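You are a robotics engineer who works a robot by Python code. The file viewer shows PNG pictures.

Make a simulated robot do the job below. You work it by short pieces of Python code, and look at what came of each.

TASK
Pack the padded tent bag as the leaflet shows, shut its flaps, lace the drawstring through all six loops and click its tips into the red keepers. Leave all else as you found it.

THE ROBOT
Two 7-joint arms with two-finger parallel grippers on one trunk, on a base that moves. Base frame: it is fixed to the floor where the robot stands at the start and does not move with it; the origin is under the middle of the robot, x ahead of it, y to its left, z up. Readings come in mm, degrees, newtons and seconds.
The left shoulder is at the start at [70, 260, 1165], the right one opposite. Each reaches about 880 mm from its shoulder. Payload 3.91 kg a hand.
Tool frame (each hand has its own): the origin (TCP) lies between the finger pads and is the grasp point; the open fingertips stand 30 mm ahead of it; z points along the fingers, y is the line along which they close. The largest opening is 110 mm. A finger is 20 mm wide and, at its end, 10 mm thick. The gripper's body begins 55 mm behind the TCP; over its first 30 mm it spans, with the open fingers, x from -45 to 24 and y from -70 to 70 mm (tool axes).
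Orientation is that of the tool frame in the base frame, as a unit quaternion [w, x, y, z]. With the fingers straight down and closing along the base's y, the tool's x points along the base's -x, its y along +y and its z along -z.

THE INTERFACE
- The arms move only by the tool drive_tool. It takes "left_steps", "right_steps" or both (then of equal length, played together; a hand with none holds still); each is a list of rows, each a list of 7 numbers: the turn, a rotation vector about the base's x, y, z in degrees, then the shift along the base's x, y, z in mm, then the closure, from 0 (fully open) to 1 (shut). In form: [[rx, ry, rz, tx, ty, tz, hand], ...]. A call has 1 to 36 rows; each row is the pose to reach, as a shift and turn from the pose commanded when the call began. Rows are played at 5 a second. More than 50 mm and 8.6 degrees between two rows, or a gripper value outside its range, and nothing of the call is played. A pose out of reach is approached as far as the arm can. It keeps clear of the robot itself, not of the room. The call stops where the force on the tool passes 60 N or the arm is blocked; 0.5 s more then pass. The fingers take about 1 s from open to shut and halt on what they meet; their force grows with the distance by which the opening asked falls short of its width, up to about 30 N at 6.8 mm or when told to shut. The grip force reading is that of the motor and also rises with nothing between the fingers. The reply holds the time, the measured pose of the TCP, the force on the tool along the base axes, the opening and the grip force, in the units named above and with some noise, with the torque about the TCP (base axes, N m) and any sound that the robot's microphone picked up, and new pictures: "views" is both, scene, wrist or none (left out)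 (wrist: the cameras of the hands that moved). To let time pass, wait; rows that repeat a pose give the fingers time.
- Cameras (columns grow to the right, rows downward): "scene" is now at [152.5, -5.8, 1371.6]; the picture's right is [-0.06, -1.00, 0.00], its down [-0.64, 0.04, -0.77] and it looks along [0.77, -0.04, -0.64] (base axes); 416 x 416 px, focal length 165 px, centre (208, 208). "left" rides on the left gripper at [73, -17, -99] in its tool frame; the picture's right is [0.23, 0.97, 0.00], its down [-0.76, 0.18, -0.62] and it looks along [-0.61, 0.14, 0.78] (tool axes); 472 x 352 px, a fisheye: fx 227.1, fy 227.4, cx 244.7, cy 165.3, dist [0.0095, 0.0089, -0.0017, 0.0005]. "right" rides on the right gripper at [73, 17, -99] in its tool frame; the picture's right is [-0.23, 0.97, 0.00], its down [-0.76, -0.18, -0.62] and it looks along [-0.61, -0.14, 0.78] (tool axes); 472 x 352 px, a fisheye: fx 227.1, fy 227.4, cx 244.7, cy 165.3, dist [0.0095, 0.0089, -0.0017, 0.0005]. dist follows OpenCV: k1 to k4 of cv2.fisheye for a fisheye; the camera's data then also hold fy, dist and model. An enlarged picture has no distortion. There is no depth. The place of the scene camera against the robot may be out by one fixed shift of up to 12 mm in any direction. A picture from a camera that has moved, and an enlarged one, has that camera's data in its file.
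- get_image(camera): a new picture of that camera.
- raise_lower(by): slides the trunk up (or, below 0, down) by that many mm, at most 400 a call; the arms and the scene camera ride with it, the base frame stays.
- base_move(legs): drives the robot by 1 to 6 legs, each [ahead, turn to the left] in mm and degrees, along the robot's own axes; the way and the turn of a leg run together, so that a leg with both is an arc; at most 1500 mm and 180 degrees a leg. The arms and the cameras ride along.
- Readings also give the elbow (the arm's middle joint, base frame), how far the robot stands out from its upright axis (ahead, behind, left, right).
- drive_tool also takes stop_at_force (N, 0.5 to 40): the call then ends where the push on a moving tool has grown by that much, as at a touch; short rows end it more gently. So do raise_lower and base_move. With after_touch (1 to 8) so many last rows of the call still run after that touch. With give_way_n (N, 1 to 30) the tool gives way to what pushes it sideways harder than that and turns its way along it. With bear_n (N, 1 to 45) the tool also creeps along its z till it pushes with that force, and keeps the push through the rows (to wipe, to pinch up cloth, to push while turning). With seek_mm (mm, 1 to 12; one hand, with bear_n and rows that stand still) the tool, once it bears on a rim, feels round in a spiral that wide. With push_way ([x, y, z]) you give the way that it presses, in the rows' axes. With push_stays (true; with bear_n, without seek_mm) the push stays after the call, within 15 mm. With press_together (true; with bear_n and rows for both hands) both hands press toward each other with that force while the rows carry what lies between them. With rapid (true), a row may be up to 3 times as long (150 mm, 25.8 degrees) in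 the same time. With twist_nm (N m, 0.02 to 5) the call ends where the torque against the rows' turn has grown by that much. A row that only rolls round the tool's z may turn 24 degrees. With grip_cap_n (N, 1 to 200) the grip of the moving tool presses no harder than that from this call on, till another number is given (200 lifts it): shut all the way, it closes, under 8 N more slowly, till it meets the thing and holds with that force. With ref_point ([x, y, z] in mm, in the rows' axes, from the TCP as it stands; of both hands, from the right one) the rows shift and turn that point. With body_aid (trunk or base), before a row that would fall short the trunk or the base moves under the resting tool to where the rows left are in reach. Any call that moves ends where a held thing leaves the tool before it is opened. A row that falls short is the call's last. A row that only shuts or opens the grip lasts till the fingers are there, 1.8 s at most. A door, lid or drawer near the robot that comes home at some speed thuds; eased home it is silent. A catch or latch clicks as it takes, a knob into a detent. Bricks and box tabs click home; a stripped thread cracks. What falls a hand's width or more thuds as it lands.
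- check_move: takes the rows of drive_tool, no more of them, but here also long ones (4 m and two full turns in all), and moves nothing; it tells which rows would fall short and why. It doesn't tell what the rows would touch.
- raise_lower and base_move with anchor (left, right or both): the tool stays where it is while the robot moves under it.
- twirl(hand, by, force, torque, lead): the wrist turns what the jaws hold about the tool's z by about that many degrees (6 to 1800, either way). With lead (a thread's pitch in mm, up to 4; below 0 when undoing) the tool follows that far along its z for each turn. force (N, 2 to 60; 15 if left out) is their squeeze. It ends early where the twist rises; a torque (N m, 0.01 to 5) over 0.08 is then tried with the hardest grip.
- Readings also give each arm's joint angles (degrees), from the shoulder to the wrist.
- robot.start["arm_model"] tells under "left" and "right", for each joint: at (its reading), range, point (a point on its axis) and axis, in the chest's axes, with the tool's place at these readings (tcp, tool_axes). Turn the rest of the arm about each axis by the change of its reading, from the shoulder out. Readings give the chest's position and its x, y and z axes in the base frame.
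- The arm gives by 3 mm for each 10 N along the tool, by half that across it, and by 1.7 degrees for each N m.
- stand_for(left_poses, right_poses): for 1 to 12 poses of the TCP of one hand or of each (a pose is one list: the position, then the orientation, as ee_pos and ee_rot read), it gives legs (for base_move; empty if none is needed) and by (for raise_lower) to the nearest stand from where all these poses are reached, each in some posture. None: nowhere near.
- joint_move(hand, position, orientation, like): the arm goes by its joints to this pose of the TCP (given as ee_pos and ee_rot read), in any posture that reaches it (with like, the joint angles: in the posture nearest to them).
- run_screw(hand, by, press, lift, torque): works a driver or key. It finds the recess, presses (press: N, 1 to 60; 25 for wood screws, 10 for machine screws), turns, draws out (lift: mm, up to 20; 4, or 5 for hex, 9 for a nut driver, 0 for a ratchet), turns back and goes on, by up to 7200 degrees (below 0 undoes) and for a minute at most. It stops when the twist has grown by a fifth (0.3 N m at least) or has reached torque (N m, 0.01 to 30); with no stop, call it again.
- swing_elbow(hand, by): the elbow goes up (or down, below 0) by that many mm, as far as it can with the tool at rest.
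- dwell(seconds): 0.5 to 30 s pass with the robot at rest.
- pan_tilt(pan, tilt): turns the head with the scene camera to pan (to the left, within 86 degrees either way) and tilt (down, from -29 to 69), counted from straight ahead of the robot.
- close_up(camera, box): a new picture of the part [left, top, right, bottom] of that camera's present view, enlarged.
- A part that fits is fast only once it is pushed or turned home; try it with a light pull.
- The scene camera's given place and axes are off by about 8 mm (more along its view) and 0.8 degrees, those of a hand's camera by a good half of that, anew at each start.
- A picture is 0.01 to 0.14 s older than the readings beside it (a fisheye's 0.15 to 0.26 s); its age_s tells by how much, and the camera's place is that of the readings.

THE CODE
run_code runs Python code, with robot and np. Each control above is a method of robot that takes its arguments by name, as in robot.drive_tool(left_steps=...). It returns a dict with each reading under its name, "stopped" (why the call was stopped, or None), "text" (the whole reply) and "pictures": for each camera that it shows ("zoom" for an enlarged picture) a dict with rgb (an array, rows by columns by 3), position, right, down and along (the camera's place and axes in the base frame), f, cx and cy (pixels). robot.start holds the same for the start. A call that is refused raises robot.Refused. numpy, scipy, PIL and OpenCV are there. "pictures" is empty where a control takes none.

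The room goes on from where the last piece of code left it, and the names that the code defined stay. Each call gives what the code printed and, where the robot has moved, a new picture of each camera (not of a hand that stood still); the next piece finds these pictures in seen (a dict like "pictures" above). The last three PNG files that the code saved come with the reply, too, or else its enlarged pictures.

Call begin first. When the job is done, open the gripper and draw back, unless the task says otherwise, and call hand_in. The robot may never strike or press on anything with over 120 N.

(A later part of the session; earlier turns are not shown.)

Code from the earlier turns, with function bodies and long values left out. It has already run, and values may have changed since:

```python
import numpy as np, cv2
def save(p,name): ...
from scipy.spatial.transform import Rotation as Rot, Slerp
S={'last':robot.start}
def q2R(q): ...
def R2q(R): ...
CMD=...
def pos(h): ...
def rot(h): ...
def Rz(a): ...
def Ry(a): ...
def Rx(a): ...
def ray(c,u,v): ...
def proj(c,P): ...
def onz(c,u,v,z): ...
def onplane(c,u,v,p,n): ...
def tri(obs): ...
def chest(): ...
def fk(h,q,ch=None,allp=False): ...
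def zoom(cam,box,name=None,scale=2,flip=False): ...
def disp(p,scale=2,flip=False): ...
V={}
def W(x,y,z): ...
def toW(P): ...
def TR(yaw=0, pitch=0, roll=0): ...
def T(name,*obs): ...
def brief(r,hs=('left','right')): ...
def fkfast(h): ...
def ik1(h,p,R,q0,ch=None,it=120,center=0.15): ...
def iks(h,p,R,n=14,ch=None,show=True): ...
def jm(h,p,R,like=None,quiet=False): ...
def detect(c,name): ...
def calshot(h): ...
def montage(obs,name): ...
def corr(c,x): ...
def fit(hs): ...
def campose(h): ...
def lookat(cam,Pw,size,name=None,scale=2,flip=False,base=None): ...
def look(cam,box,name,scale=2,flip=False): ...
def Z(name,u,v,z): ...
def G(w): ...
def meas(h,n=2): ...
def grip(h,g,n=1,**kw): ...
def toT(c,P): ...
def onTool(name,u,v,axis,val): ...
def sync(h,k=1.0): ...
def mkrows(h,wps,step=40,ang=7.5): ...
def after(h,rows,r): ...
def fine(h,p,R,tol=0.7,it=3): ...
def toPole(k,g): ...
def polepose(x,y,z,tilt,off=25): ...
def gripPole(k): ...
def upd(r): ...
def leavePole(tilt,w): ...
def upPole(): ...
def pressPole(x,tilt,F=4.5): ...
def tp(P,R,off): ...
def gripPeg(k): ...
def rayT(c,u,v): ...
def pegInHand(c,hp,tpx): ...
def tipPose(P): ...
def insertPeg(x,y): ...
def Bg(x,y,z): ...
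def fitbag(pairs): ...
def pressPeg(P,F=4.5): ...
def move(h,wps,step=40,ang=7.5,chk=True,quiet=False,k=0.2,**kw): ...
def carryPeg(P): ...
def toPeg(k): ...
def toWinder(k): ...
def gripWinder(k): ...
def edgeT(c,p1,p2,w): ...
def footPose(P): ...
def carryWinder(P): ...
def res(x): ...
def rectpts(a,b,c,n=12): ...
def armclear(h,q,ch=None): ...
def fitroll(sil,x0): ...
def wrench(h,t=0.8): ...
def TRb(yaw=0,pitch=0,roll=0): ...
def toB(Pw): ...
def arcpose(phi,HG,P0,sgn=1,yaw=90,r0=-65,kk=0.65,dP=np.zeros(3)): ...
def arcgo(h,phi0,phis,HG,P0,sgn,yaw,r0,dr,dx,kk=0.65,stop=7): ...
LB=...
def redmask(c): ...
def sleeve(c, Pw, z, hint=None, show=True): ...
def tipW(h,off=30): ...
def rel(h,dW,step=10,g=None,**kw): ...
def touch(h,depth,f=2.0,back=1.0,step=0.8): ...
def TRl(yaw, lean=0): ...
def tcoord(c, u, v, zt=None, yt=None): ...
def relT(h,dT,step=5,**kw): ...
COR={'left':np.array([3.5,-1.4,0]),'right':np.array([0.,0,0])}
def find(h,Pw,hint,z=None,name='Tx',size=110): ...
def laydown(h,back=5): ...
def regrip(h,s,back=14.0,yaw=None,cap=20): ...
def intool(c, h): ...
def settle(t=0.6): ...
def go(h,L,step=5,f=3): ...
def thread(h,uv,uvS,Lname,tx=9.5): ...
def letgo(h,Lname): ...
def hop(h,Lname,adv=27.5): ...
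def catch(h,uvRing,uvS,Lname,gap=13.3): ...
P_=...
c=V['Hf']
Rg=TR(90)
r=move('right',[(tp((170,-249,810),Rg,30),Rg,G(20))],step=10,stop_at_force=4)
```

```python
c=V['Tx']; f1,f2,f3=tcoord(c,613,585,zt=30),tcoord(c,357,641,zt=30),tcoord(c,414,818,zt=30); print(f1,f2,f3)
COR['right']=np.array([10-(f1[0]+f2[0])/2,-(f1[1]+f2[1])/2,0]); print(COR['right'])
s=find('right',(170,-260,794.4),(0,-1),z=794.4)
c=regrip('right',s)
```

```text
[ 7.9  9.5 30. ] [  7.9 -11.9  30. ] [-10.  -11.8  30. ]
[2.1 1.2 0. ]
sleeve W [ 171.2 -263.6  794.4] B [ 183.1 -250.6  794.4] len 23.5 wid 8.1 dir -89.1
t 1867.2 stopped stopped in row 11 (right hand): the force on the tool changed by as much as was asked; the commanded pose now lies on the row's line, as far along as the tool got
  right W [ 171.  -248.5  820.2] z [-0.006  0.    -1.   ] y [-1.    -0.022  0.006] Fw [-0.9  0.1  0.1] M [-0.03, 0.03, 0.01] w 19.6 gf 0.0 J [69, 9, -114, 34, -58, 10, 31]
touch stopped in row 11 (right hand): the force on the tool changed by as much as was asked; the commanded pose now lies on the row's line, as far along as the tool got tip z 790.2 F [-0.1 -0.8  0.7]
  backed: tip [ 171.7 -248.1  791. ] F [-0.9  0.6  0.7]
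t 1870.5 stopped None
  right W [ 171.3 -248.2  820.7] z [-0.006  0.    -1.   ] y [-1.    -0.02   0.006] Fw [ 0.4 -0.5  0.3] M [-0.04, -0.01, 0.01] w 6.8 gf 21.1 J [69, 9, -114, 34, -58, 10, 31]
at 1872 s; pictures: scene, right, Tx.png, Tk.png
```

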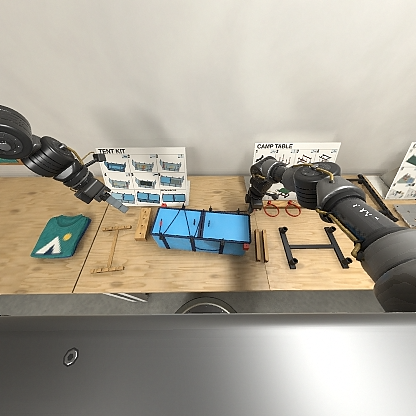

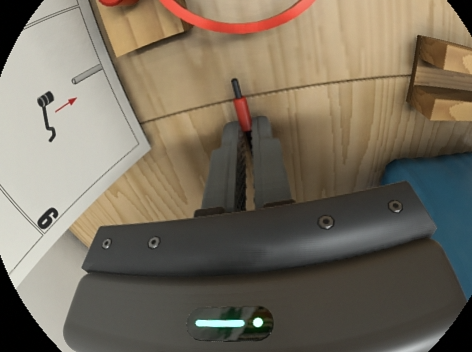

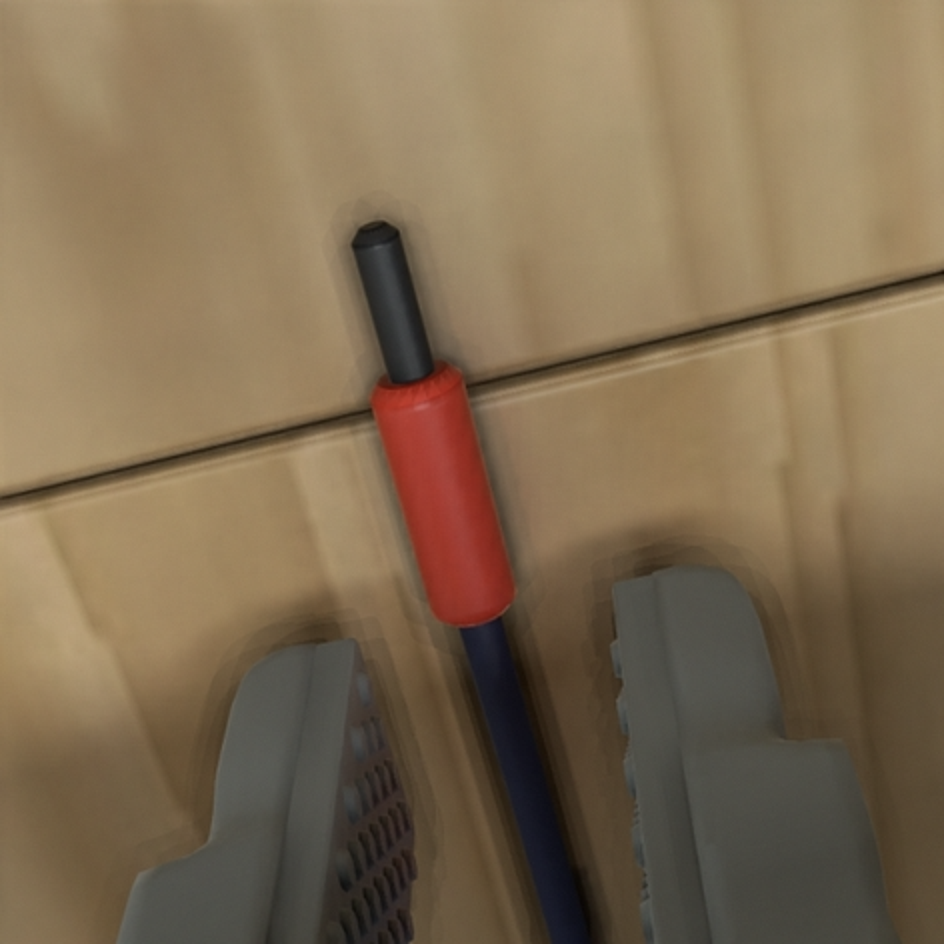

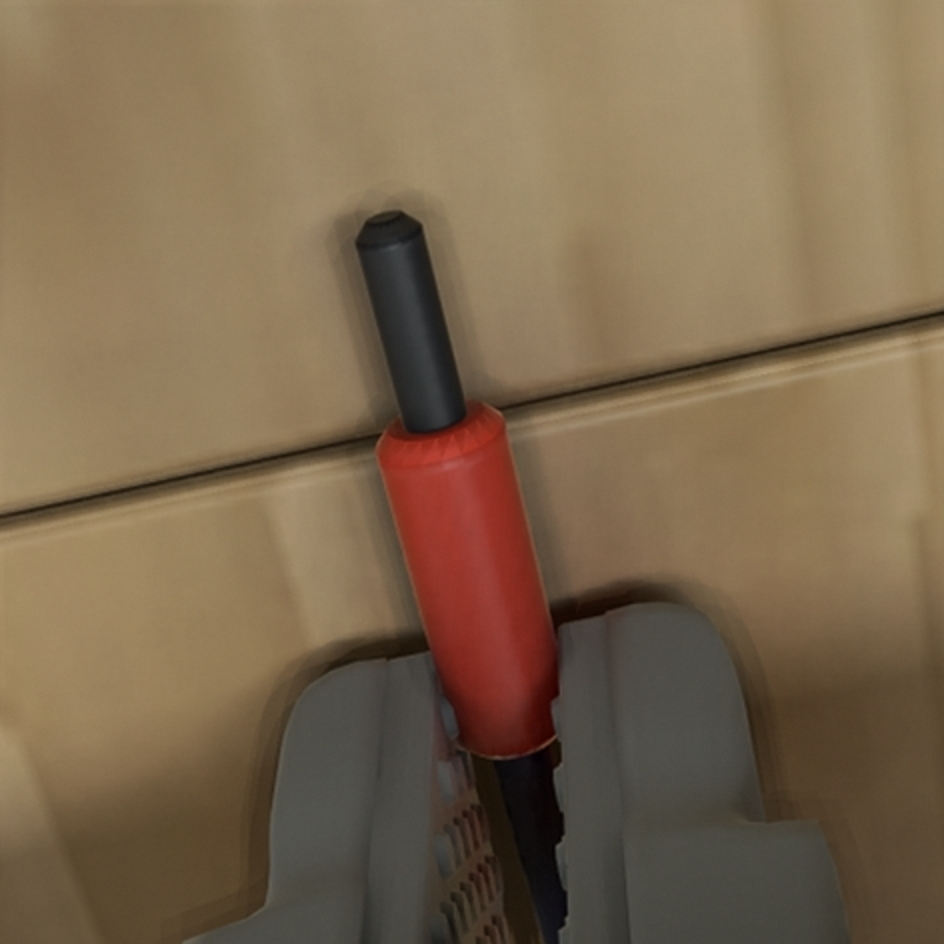

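```python
def goW(h,L,step=15,**kw):
    r=move(h,[(tp((x,y,z),TR(a+180),30),TR(a+180),None) for x,y,z,a in L],step=step,ang=5,**kw); assert not r['stopped']; return r
goW('right',[(168,-235,830,270),(150,-150,920,270),(135,-70,990,265),(115,10,1060,255)])
print(armclear('right',S['last']['right_joint angles']))
goW('right',[(85,42,1075,245),(30,50,1040,235)])
settle(); lookat('left',(90,20,930),200,'Ty'); look('scene',[130,150,290,290],'sc')
```

```text
t 1878.1 stopped None
  right W [ 114.9   10.5 1089.7] z [ 0.005 -0.004 -1.   ] y [-0.966  0.26  -0.006] Fw [-0.9  0.2  0.4] M [-0.02, 0.02, 0.0] w 6.8 gf 21.1 J [102, -8, -113, 68, -71, 20, 93]
{'leafL': 201, 'leafR': 327, 'bag': 248}
t 1880.5 stopped None
  right W [  29.6   49.7 1069.2] z [ 0.002 -0.005 -1.   ] y [-0.822  0.57  -0.005] Fw [ 0.1  0.2 -1. ] M [-0.02, 0.0, -0.01] w 6.8 gf 21.0 J [99, -10, -107, 84, -73, 11, 129]
at 1881 s; pictures: scene, right, Ty.png, sc.png
```

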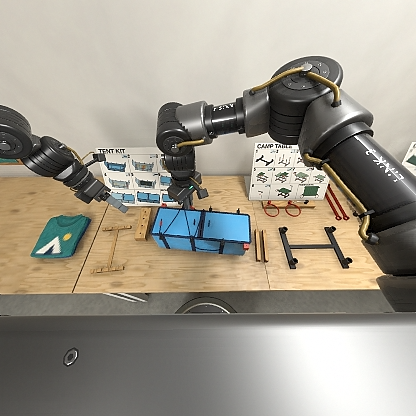

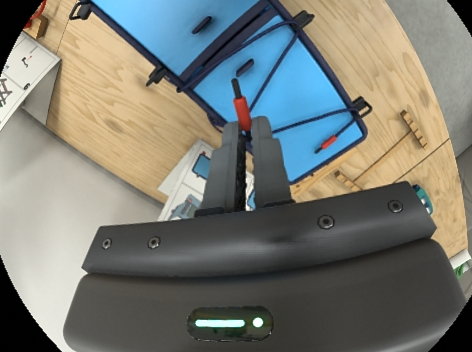

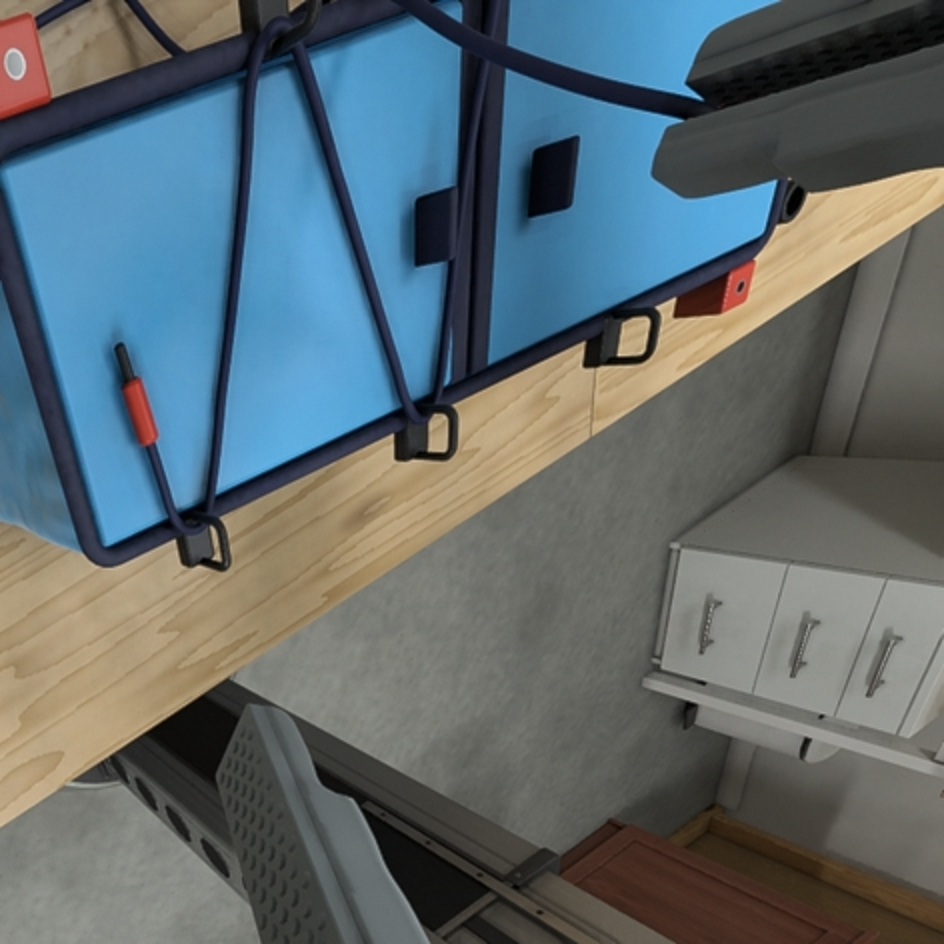

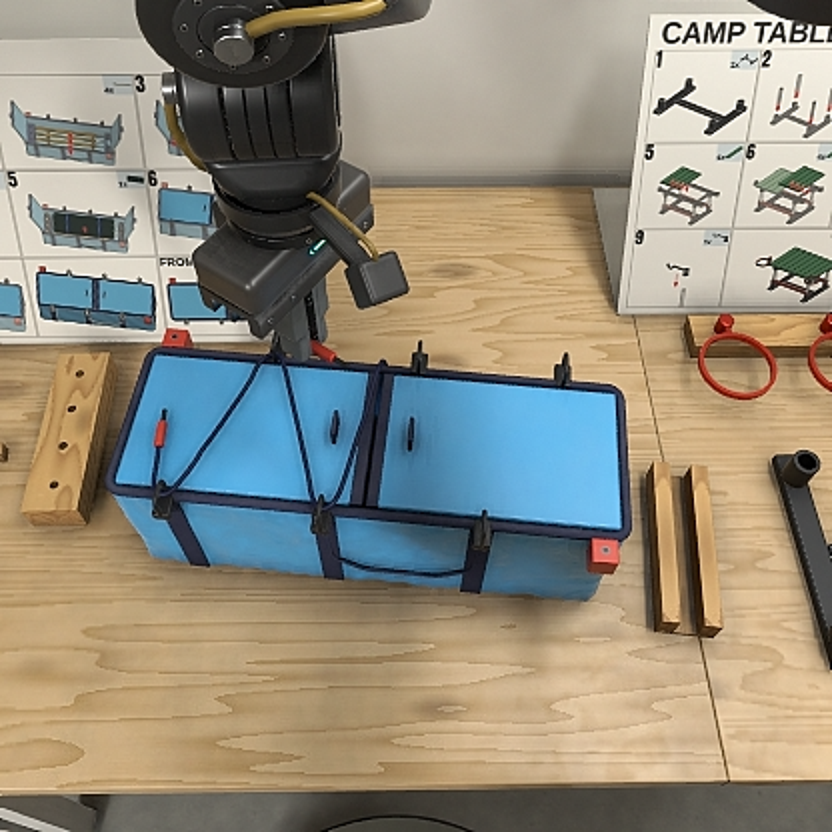

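```python
go('right',[(-30,35,1000,240),(-72,25,964,240)],step=10,f=4)
Rh=TRl(190,-25)
r=move('left',[(W(70,200,1060),TRl(170,-10),G(30)),(tp(Bg(60,70,1000),Rh,30),Rh,G(18))]); assert not r['stopped']
settle(); c=lookat('left',Bg(50,45,937),200,'Tp'); print(armclear('left',S['last']['left_joint angles']))
```

```text
t 1886.1 stopped None
  right W [-54.6  37.6 994. ] z [-0.001  0.002 -1.   ] y [-0.811  0.585  0.002] Fw [0.2 0.3 0.4] M [0.0, 0.02, 0.03] w 6.8 gf 20.9 J [91, -10, -112, 99, -68, -3, 144]
t 1888.4 stopped None
  left W [  94.2   69.2 1026.8] z [-0.423 -0.031 -0.906] y [ 0.076 -0.997 -0.001] Fw [-0.1  0.8 -0.1] M [0.0, 0.01, 0.02] w 18.2 gf 0.1 J [94, -5, -128, 54, -72, 48, -29]
{'leafL': 117, 'leafR': 331, 'bag': 182}
at 1889 s; pictures: scene, right, left, Tp.png
```

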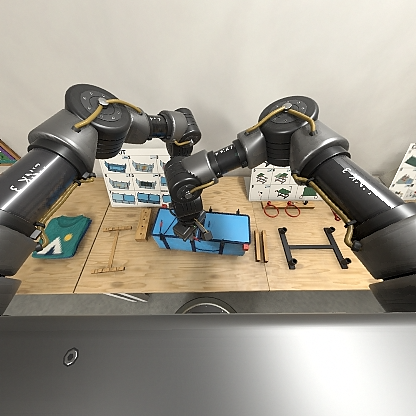

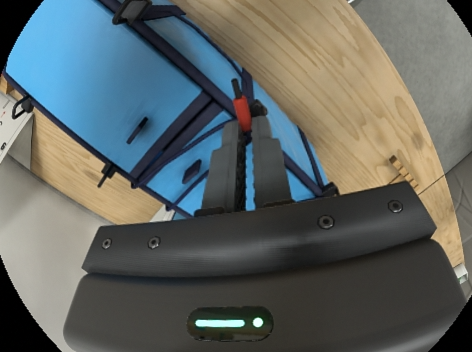

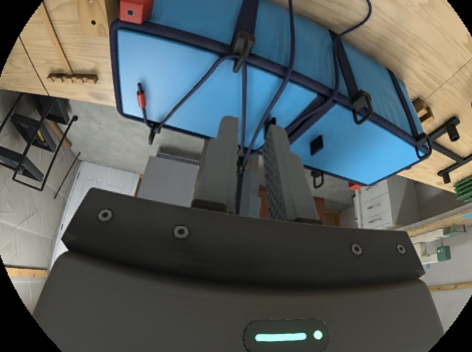

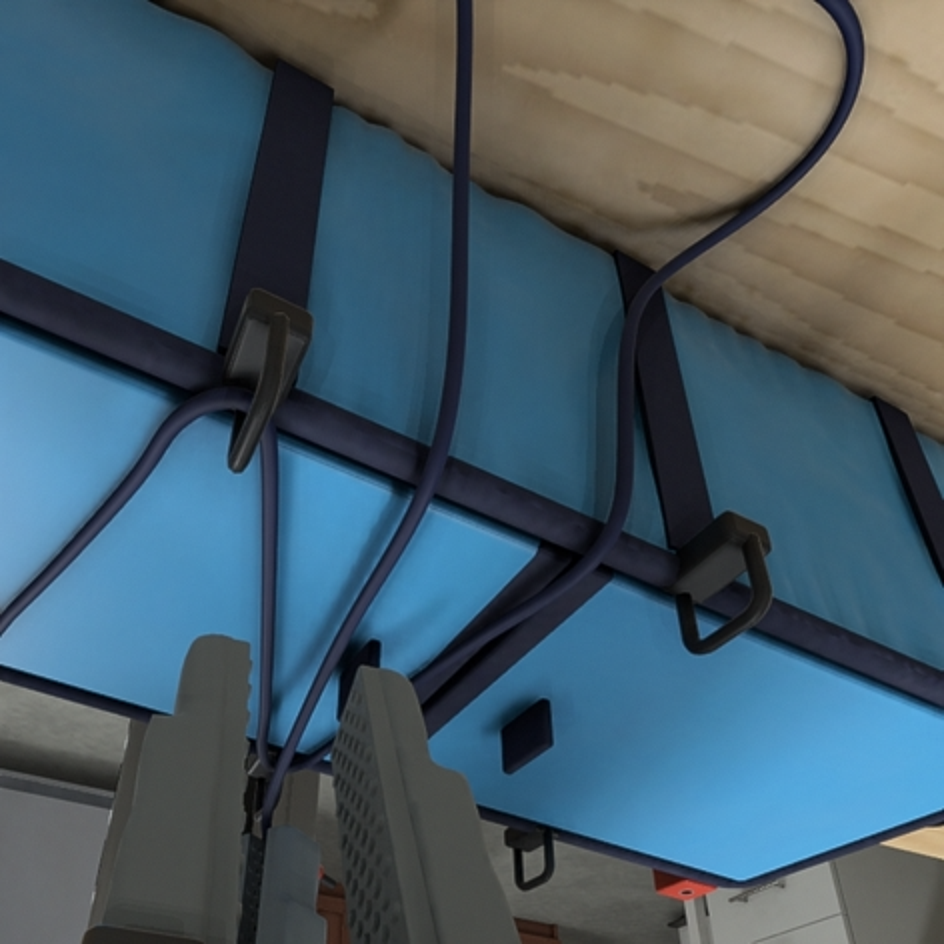

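```python
pts=[toB(Z('Tp',u,v,z)) for u,v,z in [(434,468,937),(415,512,939),(395,549,941),(372,587,942)]]; print(np.round(pts,1))
Ph=Bg(48,pts[2][1]+1.0,938); Rh=TRl(186,-18)
r=move('left',[(tp(Ph+[0,0,18],Rh,30),Rh,G(20))],step=10,stop_at_force=4); assert not r['stopped']
settle(); c=lookat('left',Ph,150,'Tp'); print(proj(c,W(*(Ph+[0,0,2]))))
```

```text
[[ 68.2  47.9 937. ]
 [ 57.3  46.3 939. ]
 [ 46.9  45.8 941. ]
 [ 33.8  45.1 942. ]]
t 1891.8 stopped None
  left W [ 74.8  47.2 984.1] z [-0.307 -0.002 -0.952] y [ 0.003 -1.     0.002] Fw [0.3 1.1 0.1] M [0.04, 0.02, -0.02] w 20.4 gf 0.1 J [91, -3, -122, 64, -67, 31, -22]
[462.54371346 537.24098786]
at 1892 s; pictures: scene, left, Tp.png
```

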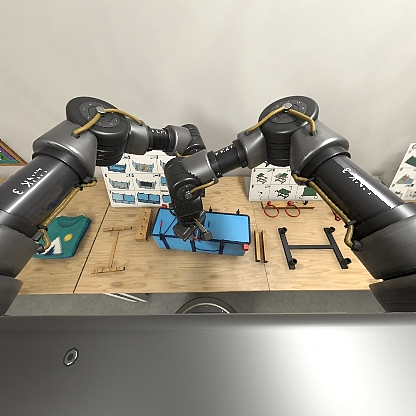

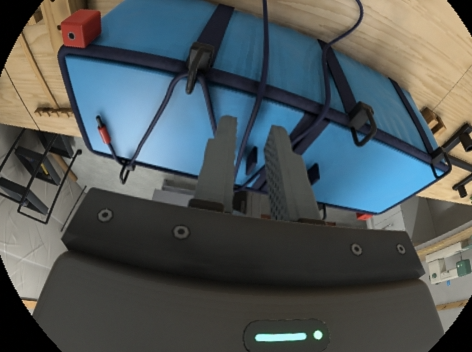

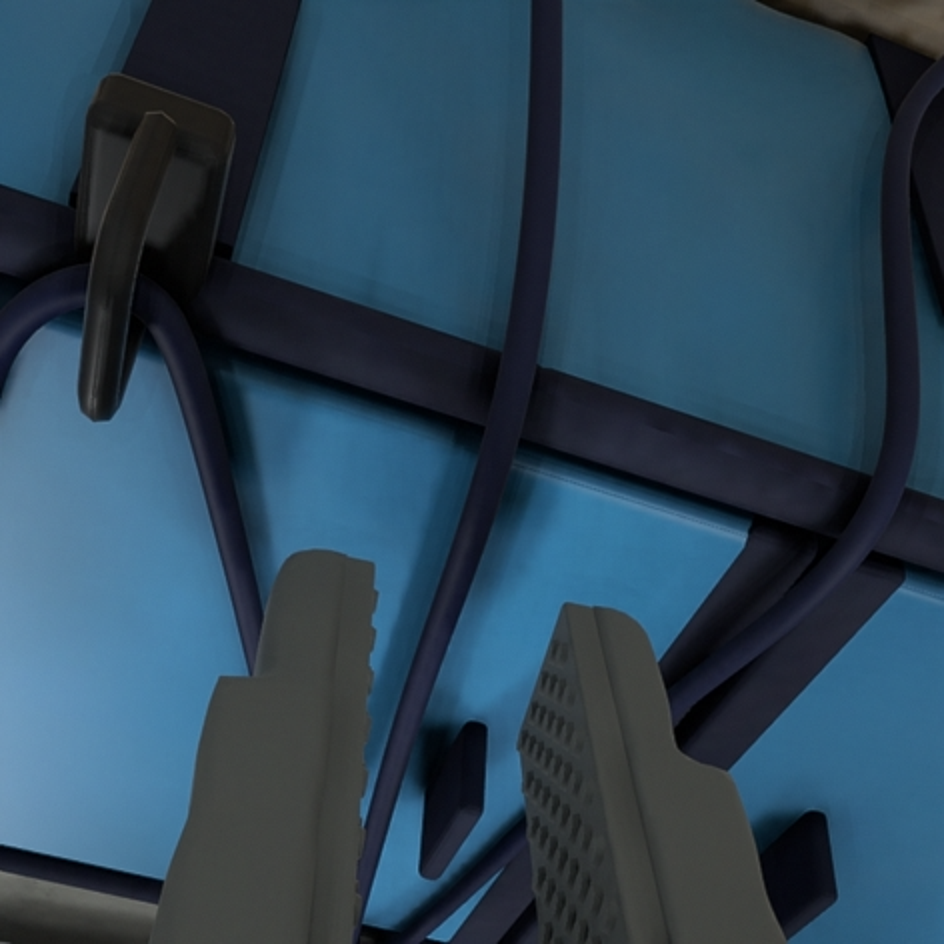

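```python
r=move('left',[(tp(Ph+[0,-1,0.5],Rh,30),Rh,G(16))],step=3,stop_at_force=3,quiet=True)
r=grip('left',1.0,5,grip_cap_n=12); assert 1.5<r['left_width']<5
def move2(WL,WR,step=10,ang=5,**kw):
    # equal numbers of waypoints; same number of rows between them
    rl=[];rr=[]
    for h in ('left','right'):
        if np.linalg.norm(CMD[h]['p']-pos(h))>6: sync(h)
    prev={h:(CMD[h]['p'],CMD[h]['R']) for h in ('left','right')}
    for a_,b_ in zip(WL,WR):
        n=1
        for h,(p,R) in (('left',a_),('right',b_)):
            n=max(n,int(np.ceil(max(np.linalg.norm(p-prev[h][0])/step,np.degrees((R*prev[h][1].inv()).magnitude())/ang))))
        for h,(p,R),out in (('left',a_,rl),('right',b_,rr)):
            pp,Rp=prev[h]; rv=(R*Rp.inv()).as_rotvec()
            for i in range(1,n+1):
                t=i/n; Ri=Rot.from_rotvec(rv*t)*Rp
                out.append([float(v) for v in list((Ri*CMD[h]['R'].inv()).as_rotvec(degrees=True))+list(pp+(p-pp)*t-CMD[h]['p'])+[CMD[h]['g']]])
            prev[h]=(p,R)
    assert len(rl)<=36,len(rl)
    t=robot.check_move(left_steps=rl,right_steps=rr)['text']
    if t.count('every row is in reach')<1 or 'short' in t: print('CHECK',t); raise Exception('not in reach')
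    r=upd(robot.drive_tool(left_steps=rl,right_steps=rr,**kw)); after('left',rl,r); after('right',rr,r); sync('left',0.2); sync('right',0.2); brief(r); return r
def PB(x,y,z,R): return (tp(Bg(x,y,z),R,30),R)
r=move2([PB(44,50,972,Rh),PB(38,66,975,TRb(205,-10,-15))],[PB(-68,22,972,TRb(60)),PB(-40,-14,975,TRb(65))],stop_at_force=4); assert not r['stopped']
r=move2([PB(30,85,975,TRb(225,-3,-25)),PB(22,102,972,TRb(240,0,-30))],[PB(15,-22,975,TRb(80)),PB(62,5,972,TRb(95))],stop_at_force=4); assert not r['stopped']
settle(); lookat('left',Bg(50,40,945),220,'Tp'); lookat('right',Bg(73,-20,942),160,'Tl')
```

```text
t 1896.0 stopped None
  left W [ 75.9  45.6 969.4] z [-0.307 -0.    -0.952] y [ 0.002 -1.    -0.   ] Fw [ 0.9  1.  -0.4] M [-0.02, 0.0, -0.01] w 3.2 gf 13.8 J [89, -4, -123, 62, -66, 30, -23]
t 1899.8 stopped None
  left W [  64.    72.5 1004.8] z [-0.196 -0.233 -0.952] y [ 0.327 -0.931  0.161] Fw [-0.5  0.3 -0.2] M [-0.03, 0.0, 0.01] w 3.2 gf 14.3 J [89, 15, -109, 85, -62, 16, -1]
  right W [ -27.    -5.7 1006. ] z [ 0.001  0.003 -1.   ] y [-0.854  0.52   0.001] Fw [-0.4  0.3  0.7] M [0.01, -0.02, -0.03] w 6.8 gf 20.7 J [93, -3, -112, 102, -68, -2, 135]
t 1904.7 stopped None
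  left W [ 47.6 119.5 997.9] z [-0.051 -0.498 -0.866] y [ 0.817 -0.519  0.251] Fw [ 1.2 -0.6  0. ] M [0.03, -0.03, 0.01] w 3.2 gf 13.7 J [78, 35, -98, 99, -51, 4, 26]
  right W [  77.4    2.1 1003.3] z [-0.002 -0.004 -1.   ] y [-1.     0.017  0.002] Fw [0.1 0.6 0.8] M [0.01, 0.02, -0.01] w 6.8 gf 21.1 J [94, -8, -120, 76, -61, 11, 86]
at 1905 s; pictures: scene, right, left, Tp.png, Tl.png
```

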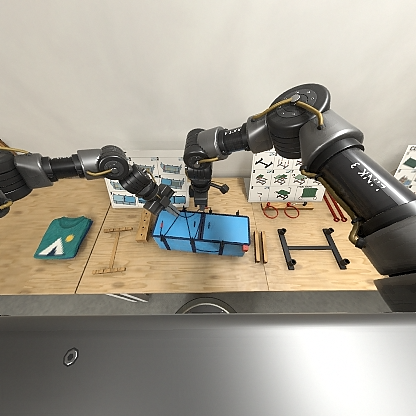

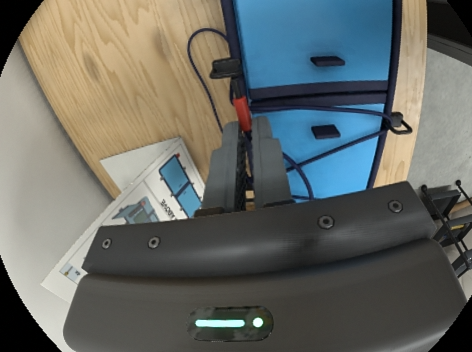

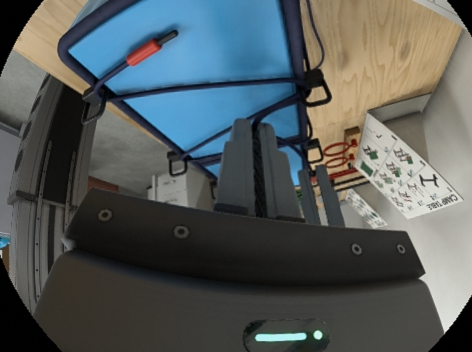

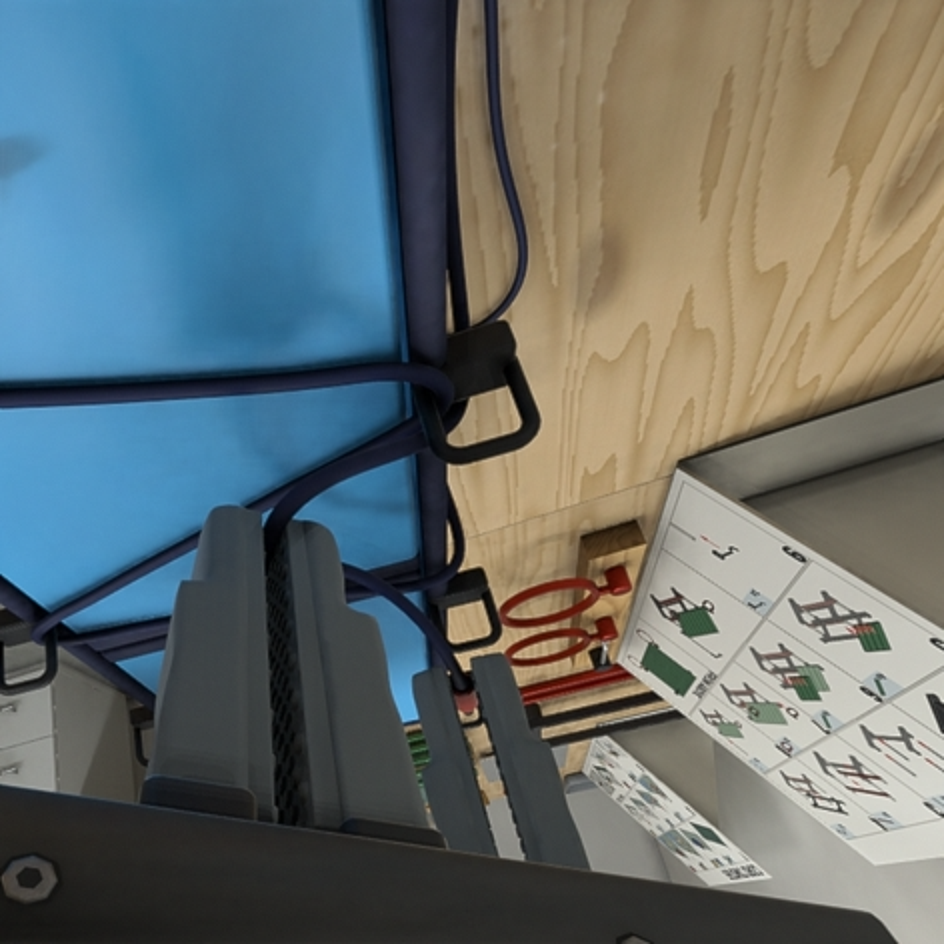

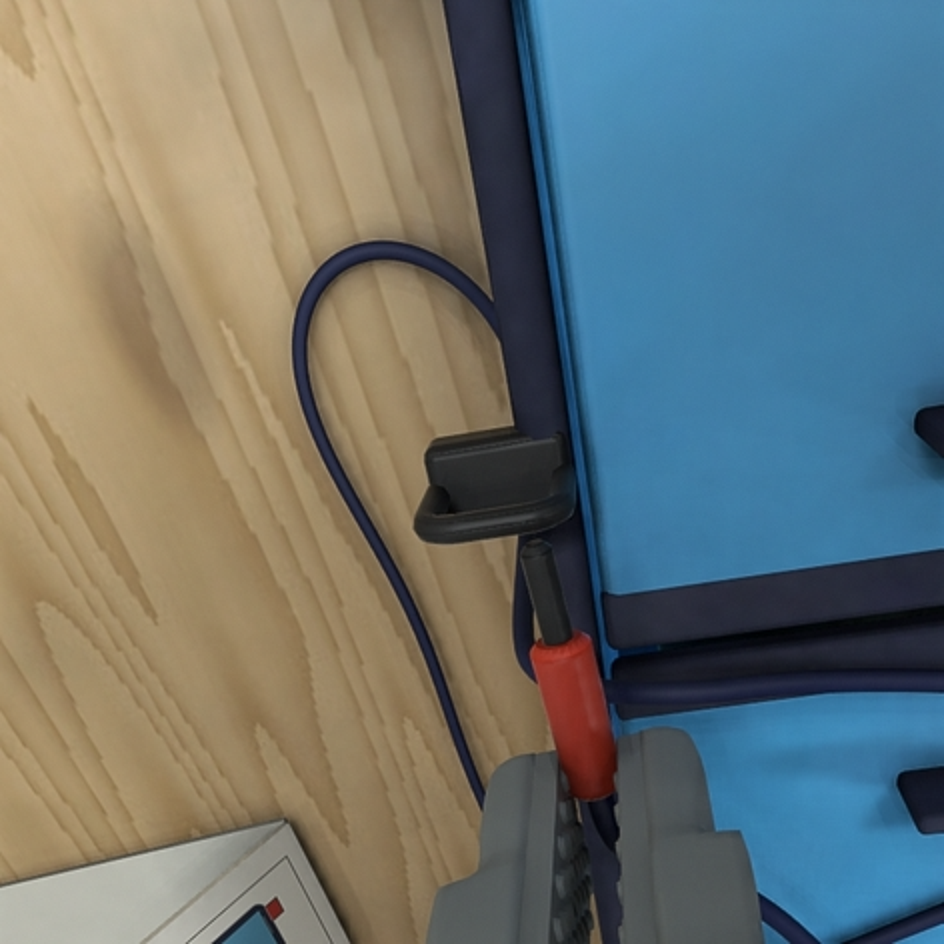

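```python
RH2=TRb(240,0,-30)
r=move2([PB(24,104,968,RH2),PB(26,102,952,RH2)],[PB(73,19,968,TRb(90)),PB(73,18,941.5,TRb(90))],step=5,stop_at_force=3); assert not r['stopped']
fine('right',toW(tp(Bg(73,18,941),TRb(90),30)),TRb(90)); settle()
c=lookat('right',Bg(73,-10,942),120,'Tl'); lookat('left',Bg(50,40,945),160,'Tp')
```

```text
t 1907.8 stopped None
  left W [ 51.8 118.3 978.2] z [-0.052 -0.496 -0.867] y [ 0.816 -0.522  0.25 ] Fw [-0.7 -0.3  0.2] M [0.01, -0.03, -0.01] w 3.2 gf 13.7 J [76, 34, -99, 96, -50, 4, 23]
  right W [ 88.9  15.5 968.9] z [-0.002 -0.004 -1.   ] y [-0.995  0.104  0.001] Fw [0.2 0.6 0.3] M [-0.02, 0.0, -0.02] w 6.8 gf 20.9 J [89, -11, -122, 66, -60, 12, 87]
at 1914 s; pictures: scene, right, left, Tl.png, Tp.png
```

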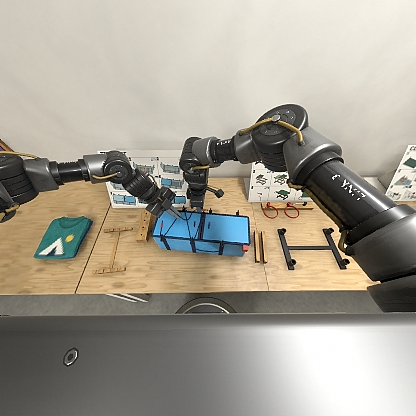

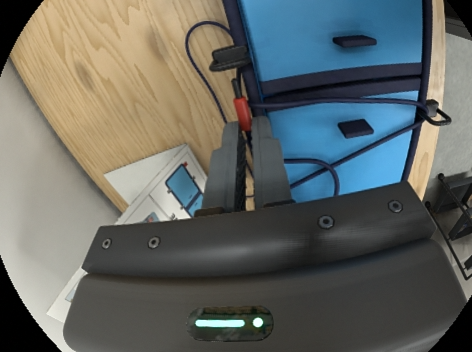

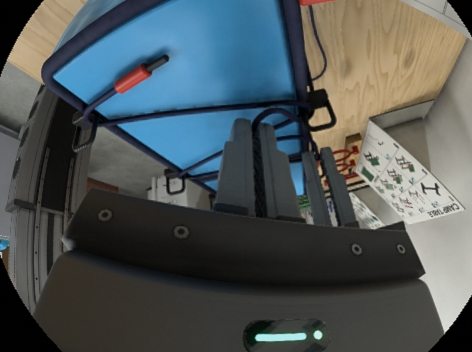

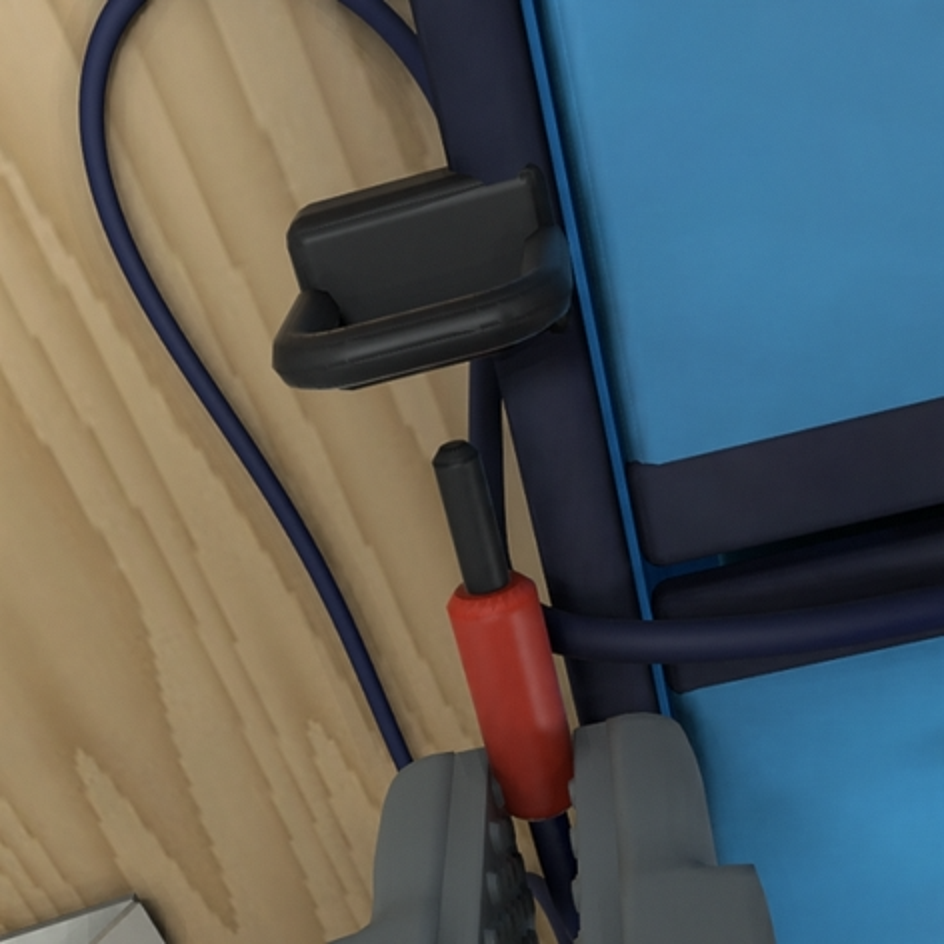

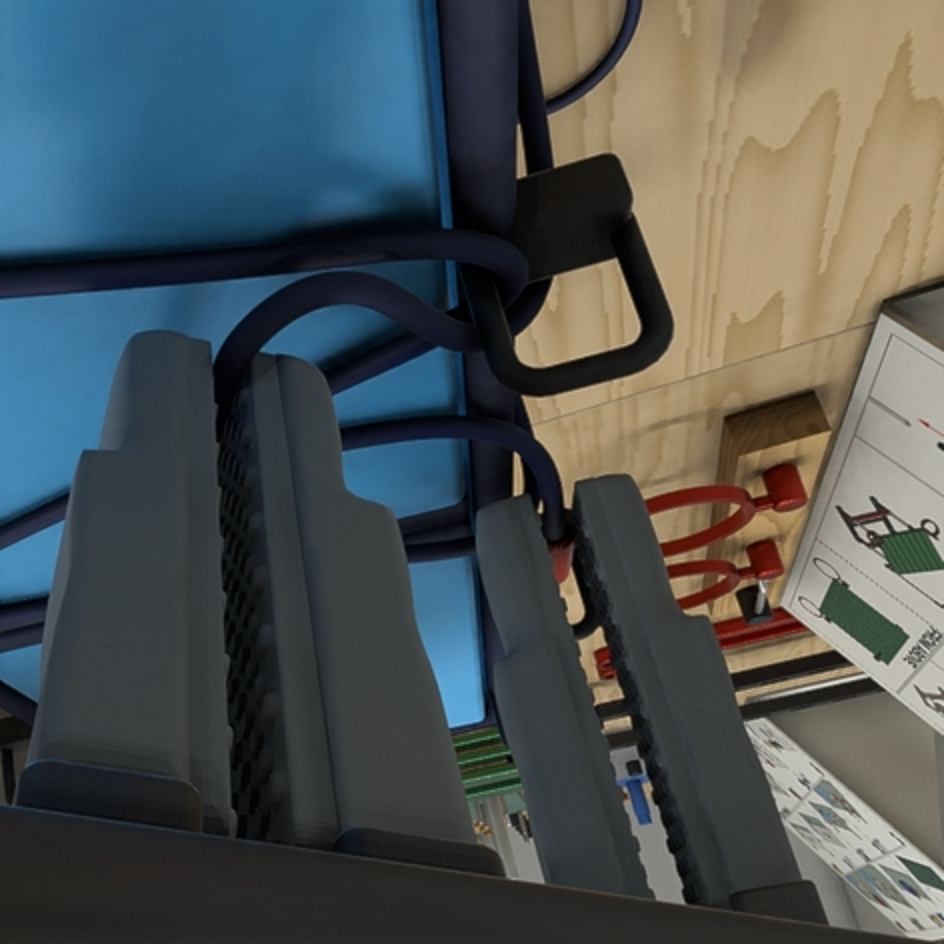

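```python
r=move('left',[(*PB(30,84,950,RH2),None)],step=5,stop_at_force=3,quiet=True); assert not r['stopped']
thread('right',(424,334),(492,594),'R2',tx=11.5)
r=move('left',[(*PB(34,70,946,RH2),None)],step=5,stop_at_force=3,quiet=True); assert not r['stopped']
settle(); lookat('right',Bg(60,0,942),200,'Tr')
letgo('right','R2')
```

```text
ring [47.1  1.9 16.5] sleeve front [23.3  0.7 26.3]
push None (array([-0.4,  0.7,  0.7]), array([0.  , 0.02, 0.01])) [ 72.5 -16.8 942. ]
t 1922.9 stopped stopped in row 10 (right hand): the force on the tool changed by as much as was asked; the commanded pose now lies on the row's line, as far along as the tool got
  right W [ 84.8 -20.5 966.3] z [-0.002 -0.007 -1.   ] y [-0.995  0.104  0.002] Fw [-0.4  0.2  0. ] M [0.01, 0.03, 0.01] w 6.8 gf 21.1 J [89, -5, -121, 73, -60, 8, 87]
touch stopped in row 10 (right hand): the force on the tool changed by as much as was asked; the commanded pose now lies on the row's line, as far along as the tool got tip z 936.3 F [0.3 0.1 0.4]
  backed: tip [ 84.6 -20.6 936.3] F [0.1 0.8 0.7]
at 1928 s; pictures: scene, right, left, Tr.png, Ts.png
```

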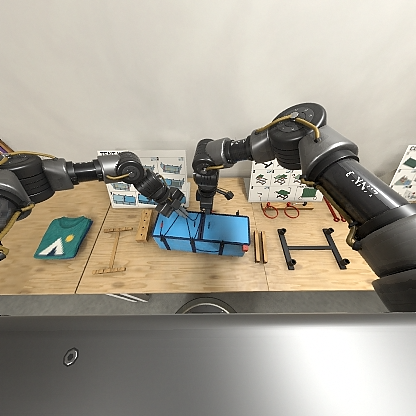

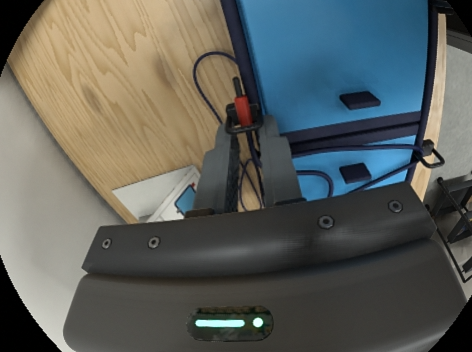

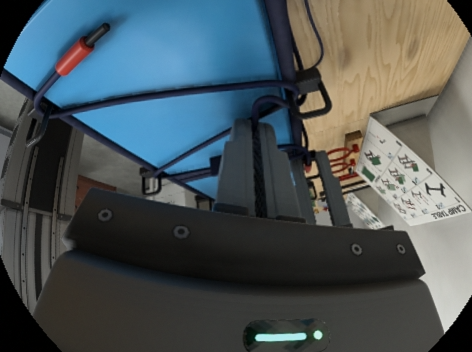

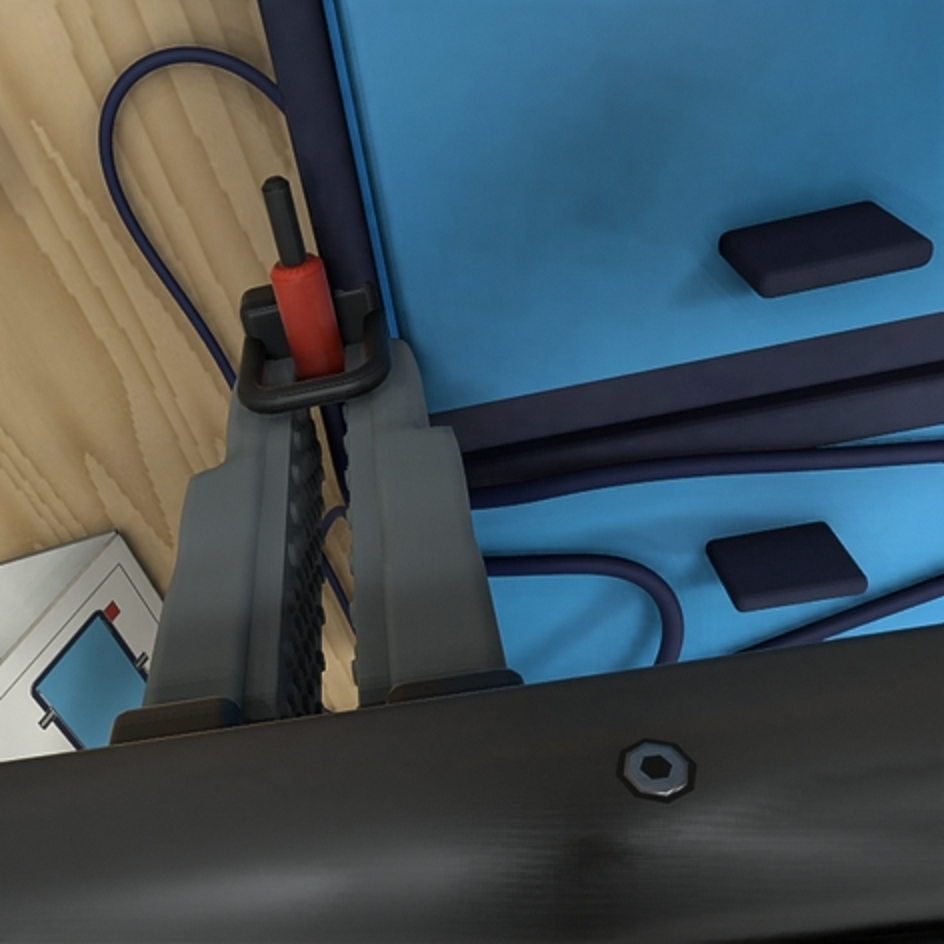

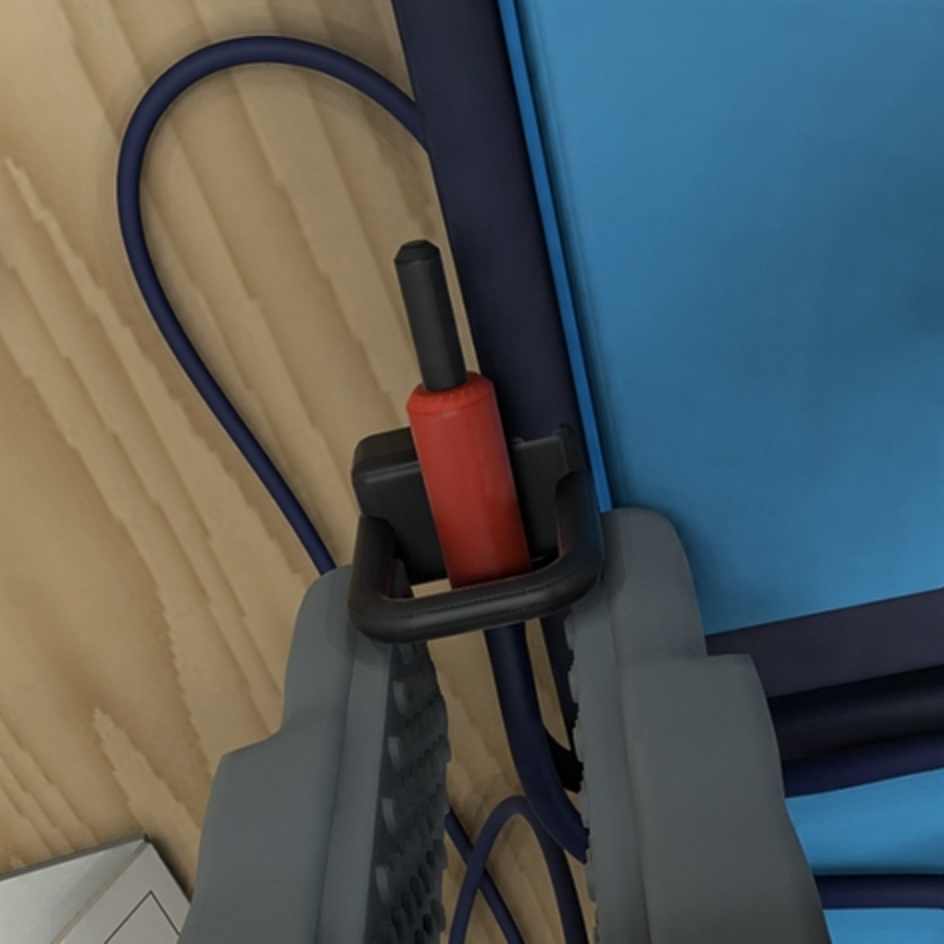

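```python
c=hop('right','R2',adv=29); print(toB(tipW('right')))
```

```text
t 1928.9 stopped None
  right W [ 84.7 -20.4 966.3] z [-0.004 -0.005 -1.   ] y [-0.995  0.104  0.003] Fw [-0.4 -0.   0.2] M [0.0, 0.01, -0.03] w 17.6 gf 0.0 J [89, -5, -121, 73, -60, 8, 87]
[ 74.12481817 -44.0492728  961.90059997]
at 1933 s; pictures: scene, right, Tt.png
```

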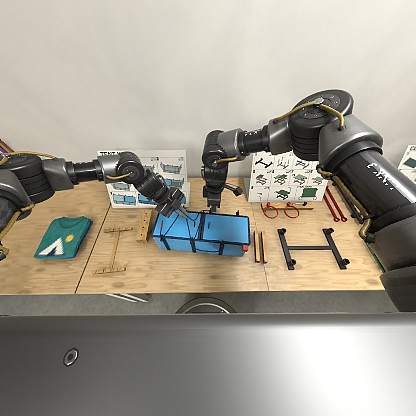

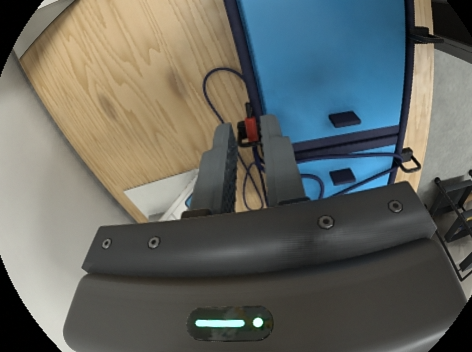

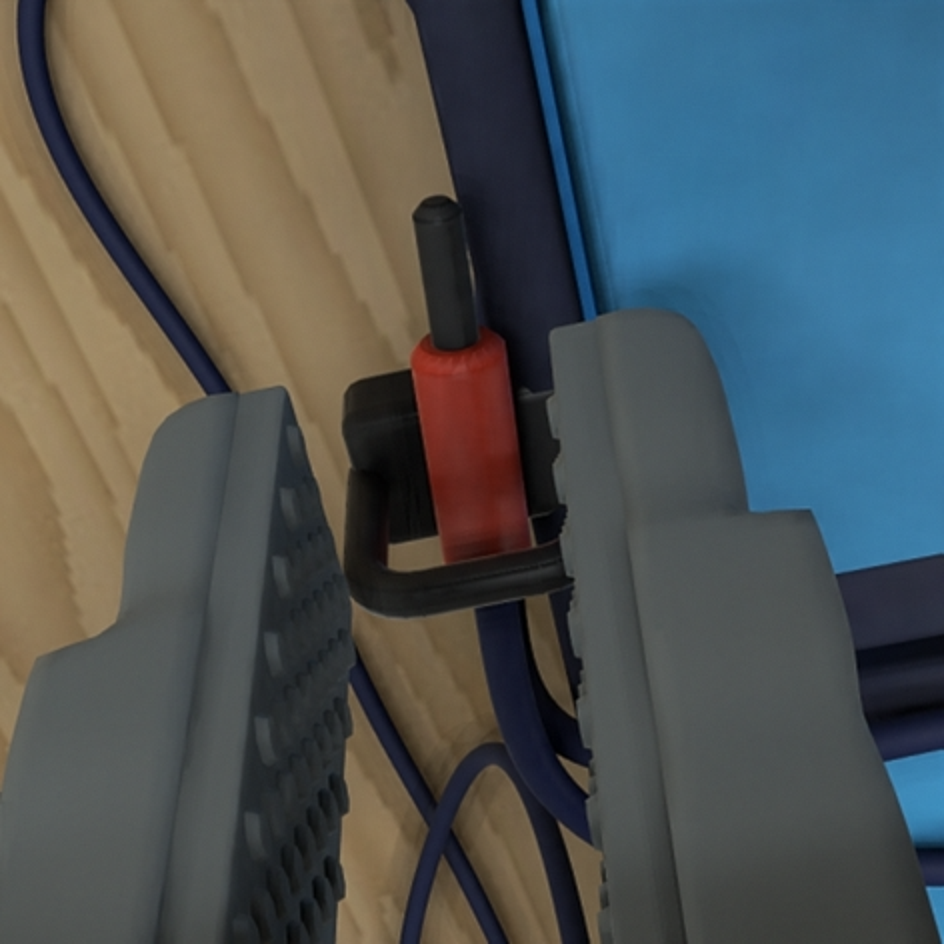

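```python
catch('right',(475,584),(458,346),'R2')
r=grip('left',G(16),3)
r=rel('left',[0,12,35],step=8,quiet=True); assert not r['stopped']
r=move('left',[(W(30,190,1040),TRb(170,0,-35),G(60)),(W(40,200,1060),TRb(90,0,-50),G(105))]); assert not r['stopped']
go('right',[(71,-70,942,265),(45,-82,944,238),(0,-80,944,218)]); print(wrench('right'))
go('right',[(-42,-78,943,214)]); print(wrench('right'))
lookat('left',Bg(20,0,940),190,'Tw')
```

```text
ring [-13.3   1.6  37.9] sleeve front [ 0.1  3.5 52.9]
t 1938.4 stopped stopped in row 11 (right hand): the force on the tool changed by as much as was asked; the commanded pose now lies on the row's line, as far along as the tool got
  right W [ 80.2 -46.7 964.4] z [-0.004 -0.005 -1.   ] y [-0.995  0.104  0.003] Fw [ 0.  -0.5  1.4] M [-0.02, -0.01, -0.02] w 17.5 gf 0.1 J [89, -1, -120, 78, -61, 5, 87]
touch stopped in row 11 (right hand): the force on the tool changed by as much as was asked; the commanded pose now lies on the row's line, as far along as the tool got tip z 934.4 F [ 0.1 -1.   0.9]
  backed: tip [ 78.8 -47.2 936.3] F [0.4 0.6 0.6]
t 1941.8 stopped None
  right W [ 78.5 -47.  966.1] z [-0.004 -0.005 -1.   ] y [-0.995  0.104  0.003] Fw [-0.8  0.   0.5] M [0.02, 0.01, 0.0] w 6.6 gf 23.0 J [89, -1, -120, 78, -61, 5, 87]
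t 1943.5 stopped stopped in row 3 (right hand): the force on the tool changed by as much as was asked; the commanded pose now lies on the row's line, as far along as the tool got
  right W [ 79.7 -52.5 967.7] z [-0.001 -0.008 -1.   ] y [-0.995  0.104  0.   ] Fw [ 0.6 -1.1 -0.9] M [-0.05, -0.03, 0.0] w 6.6 gf 22.6 J [89, 0, -120, 79, -61, 5, 87]
Traceback (most recent call last):
  File "code196", line 2, in <module>
    catch('right',(475,584),(458,346),'R2')
    ~~~~~^^^^^^^^^^^^^^^^^^^^^^^^^^^^^^^^^^
  File "code175", line 12, in catch
    r=relT(h,[1,0,-3],quiet=True); r=relT(h,[12,0,0],step=3,stop_at_force=3,quiet=True); assert not r['stopped']
                                                                                                ^^^^^^^^^^^^^^^^
AssertionError
at 1944 s; pictures: scene, right, Tu.png
```

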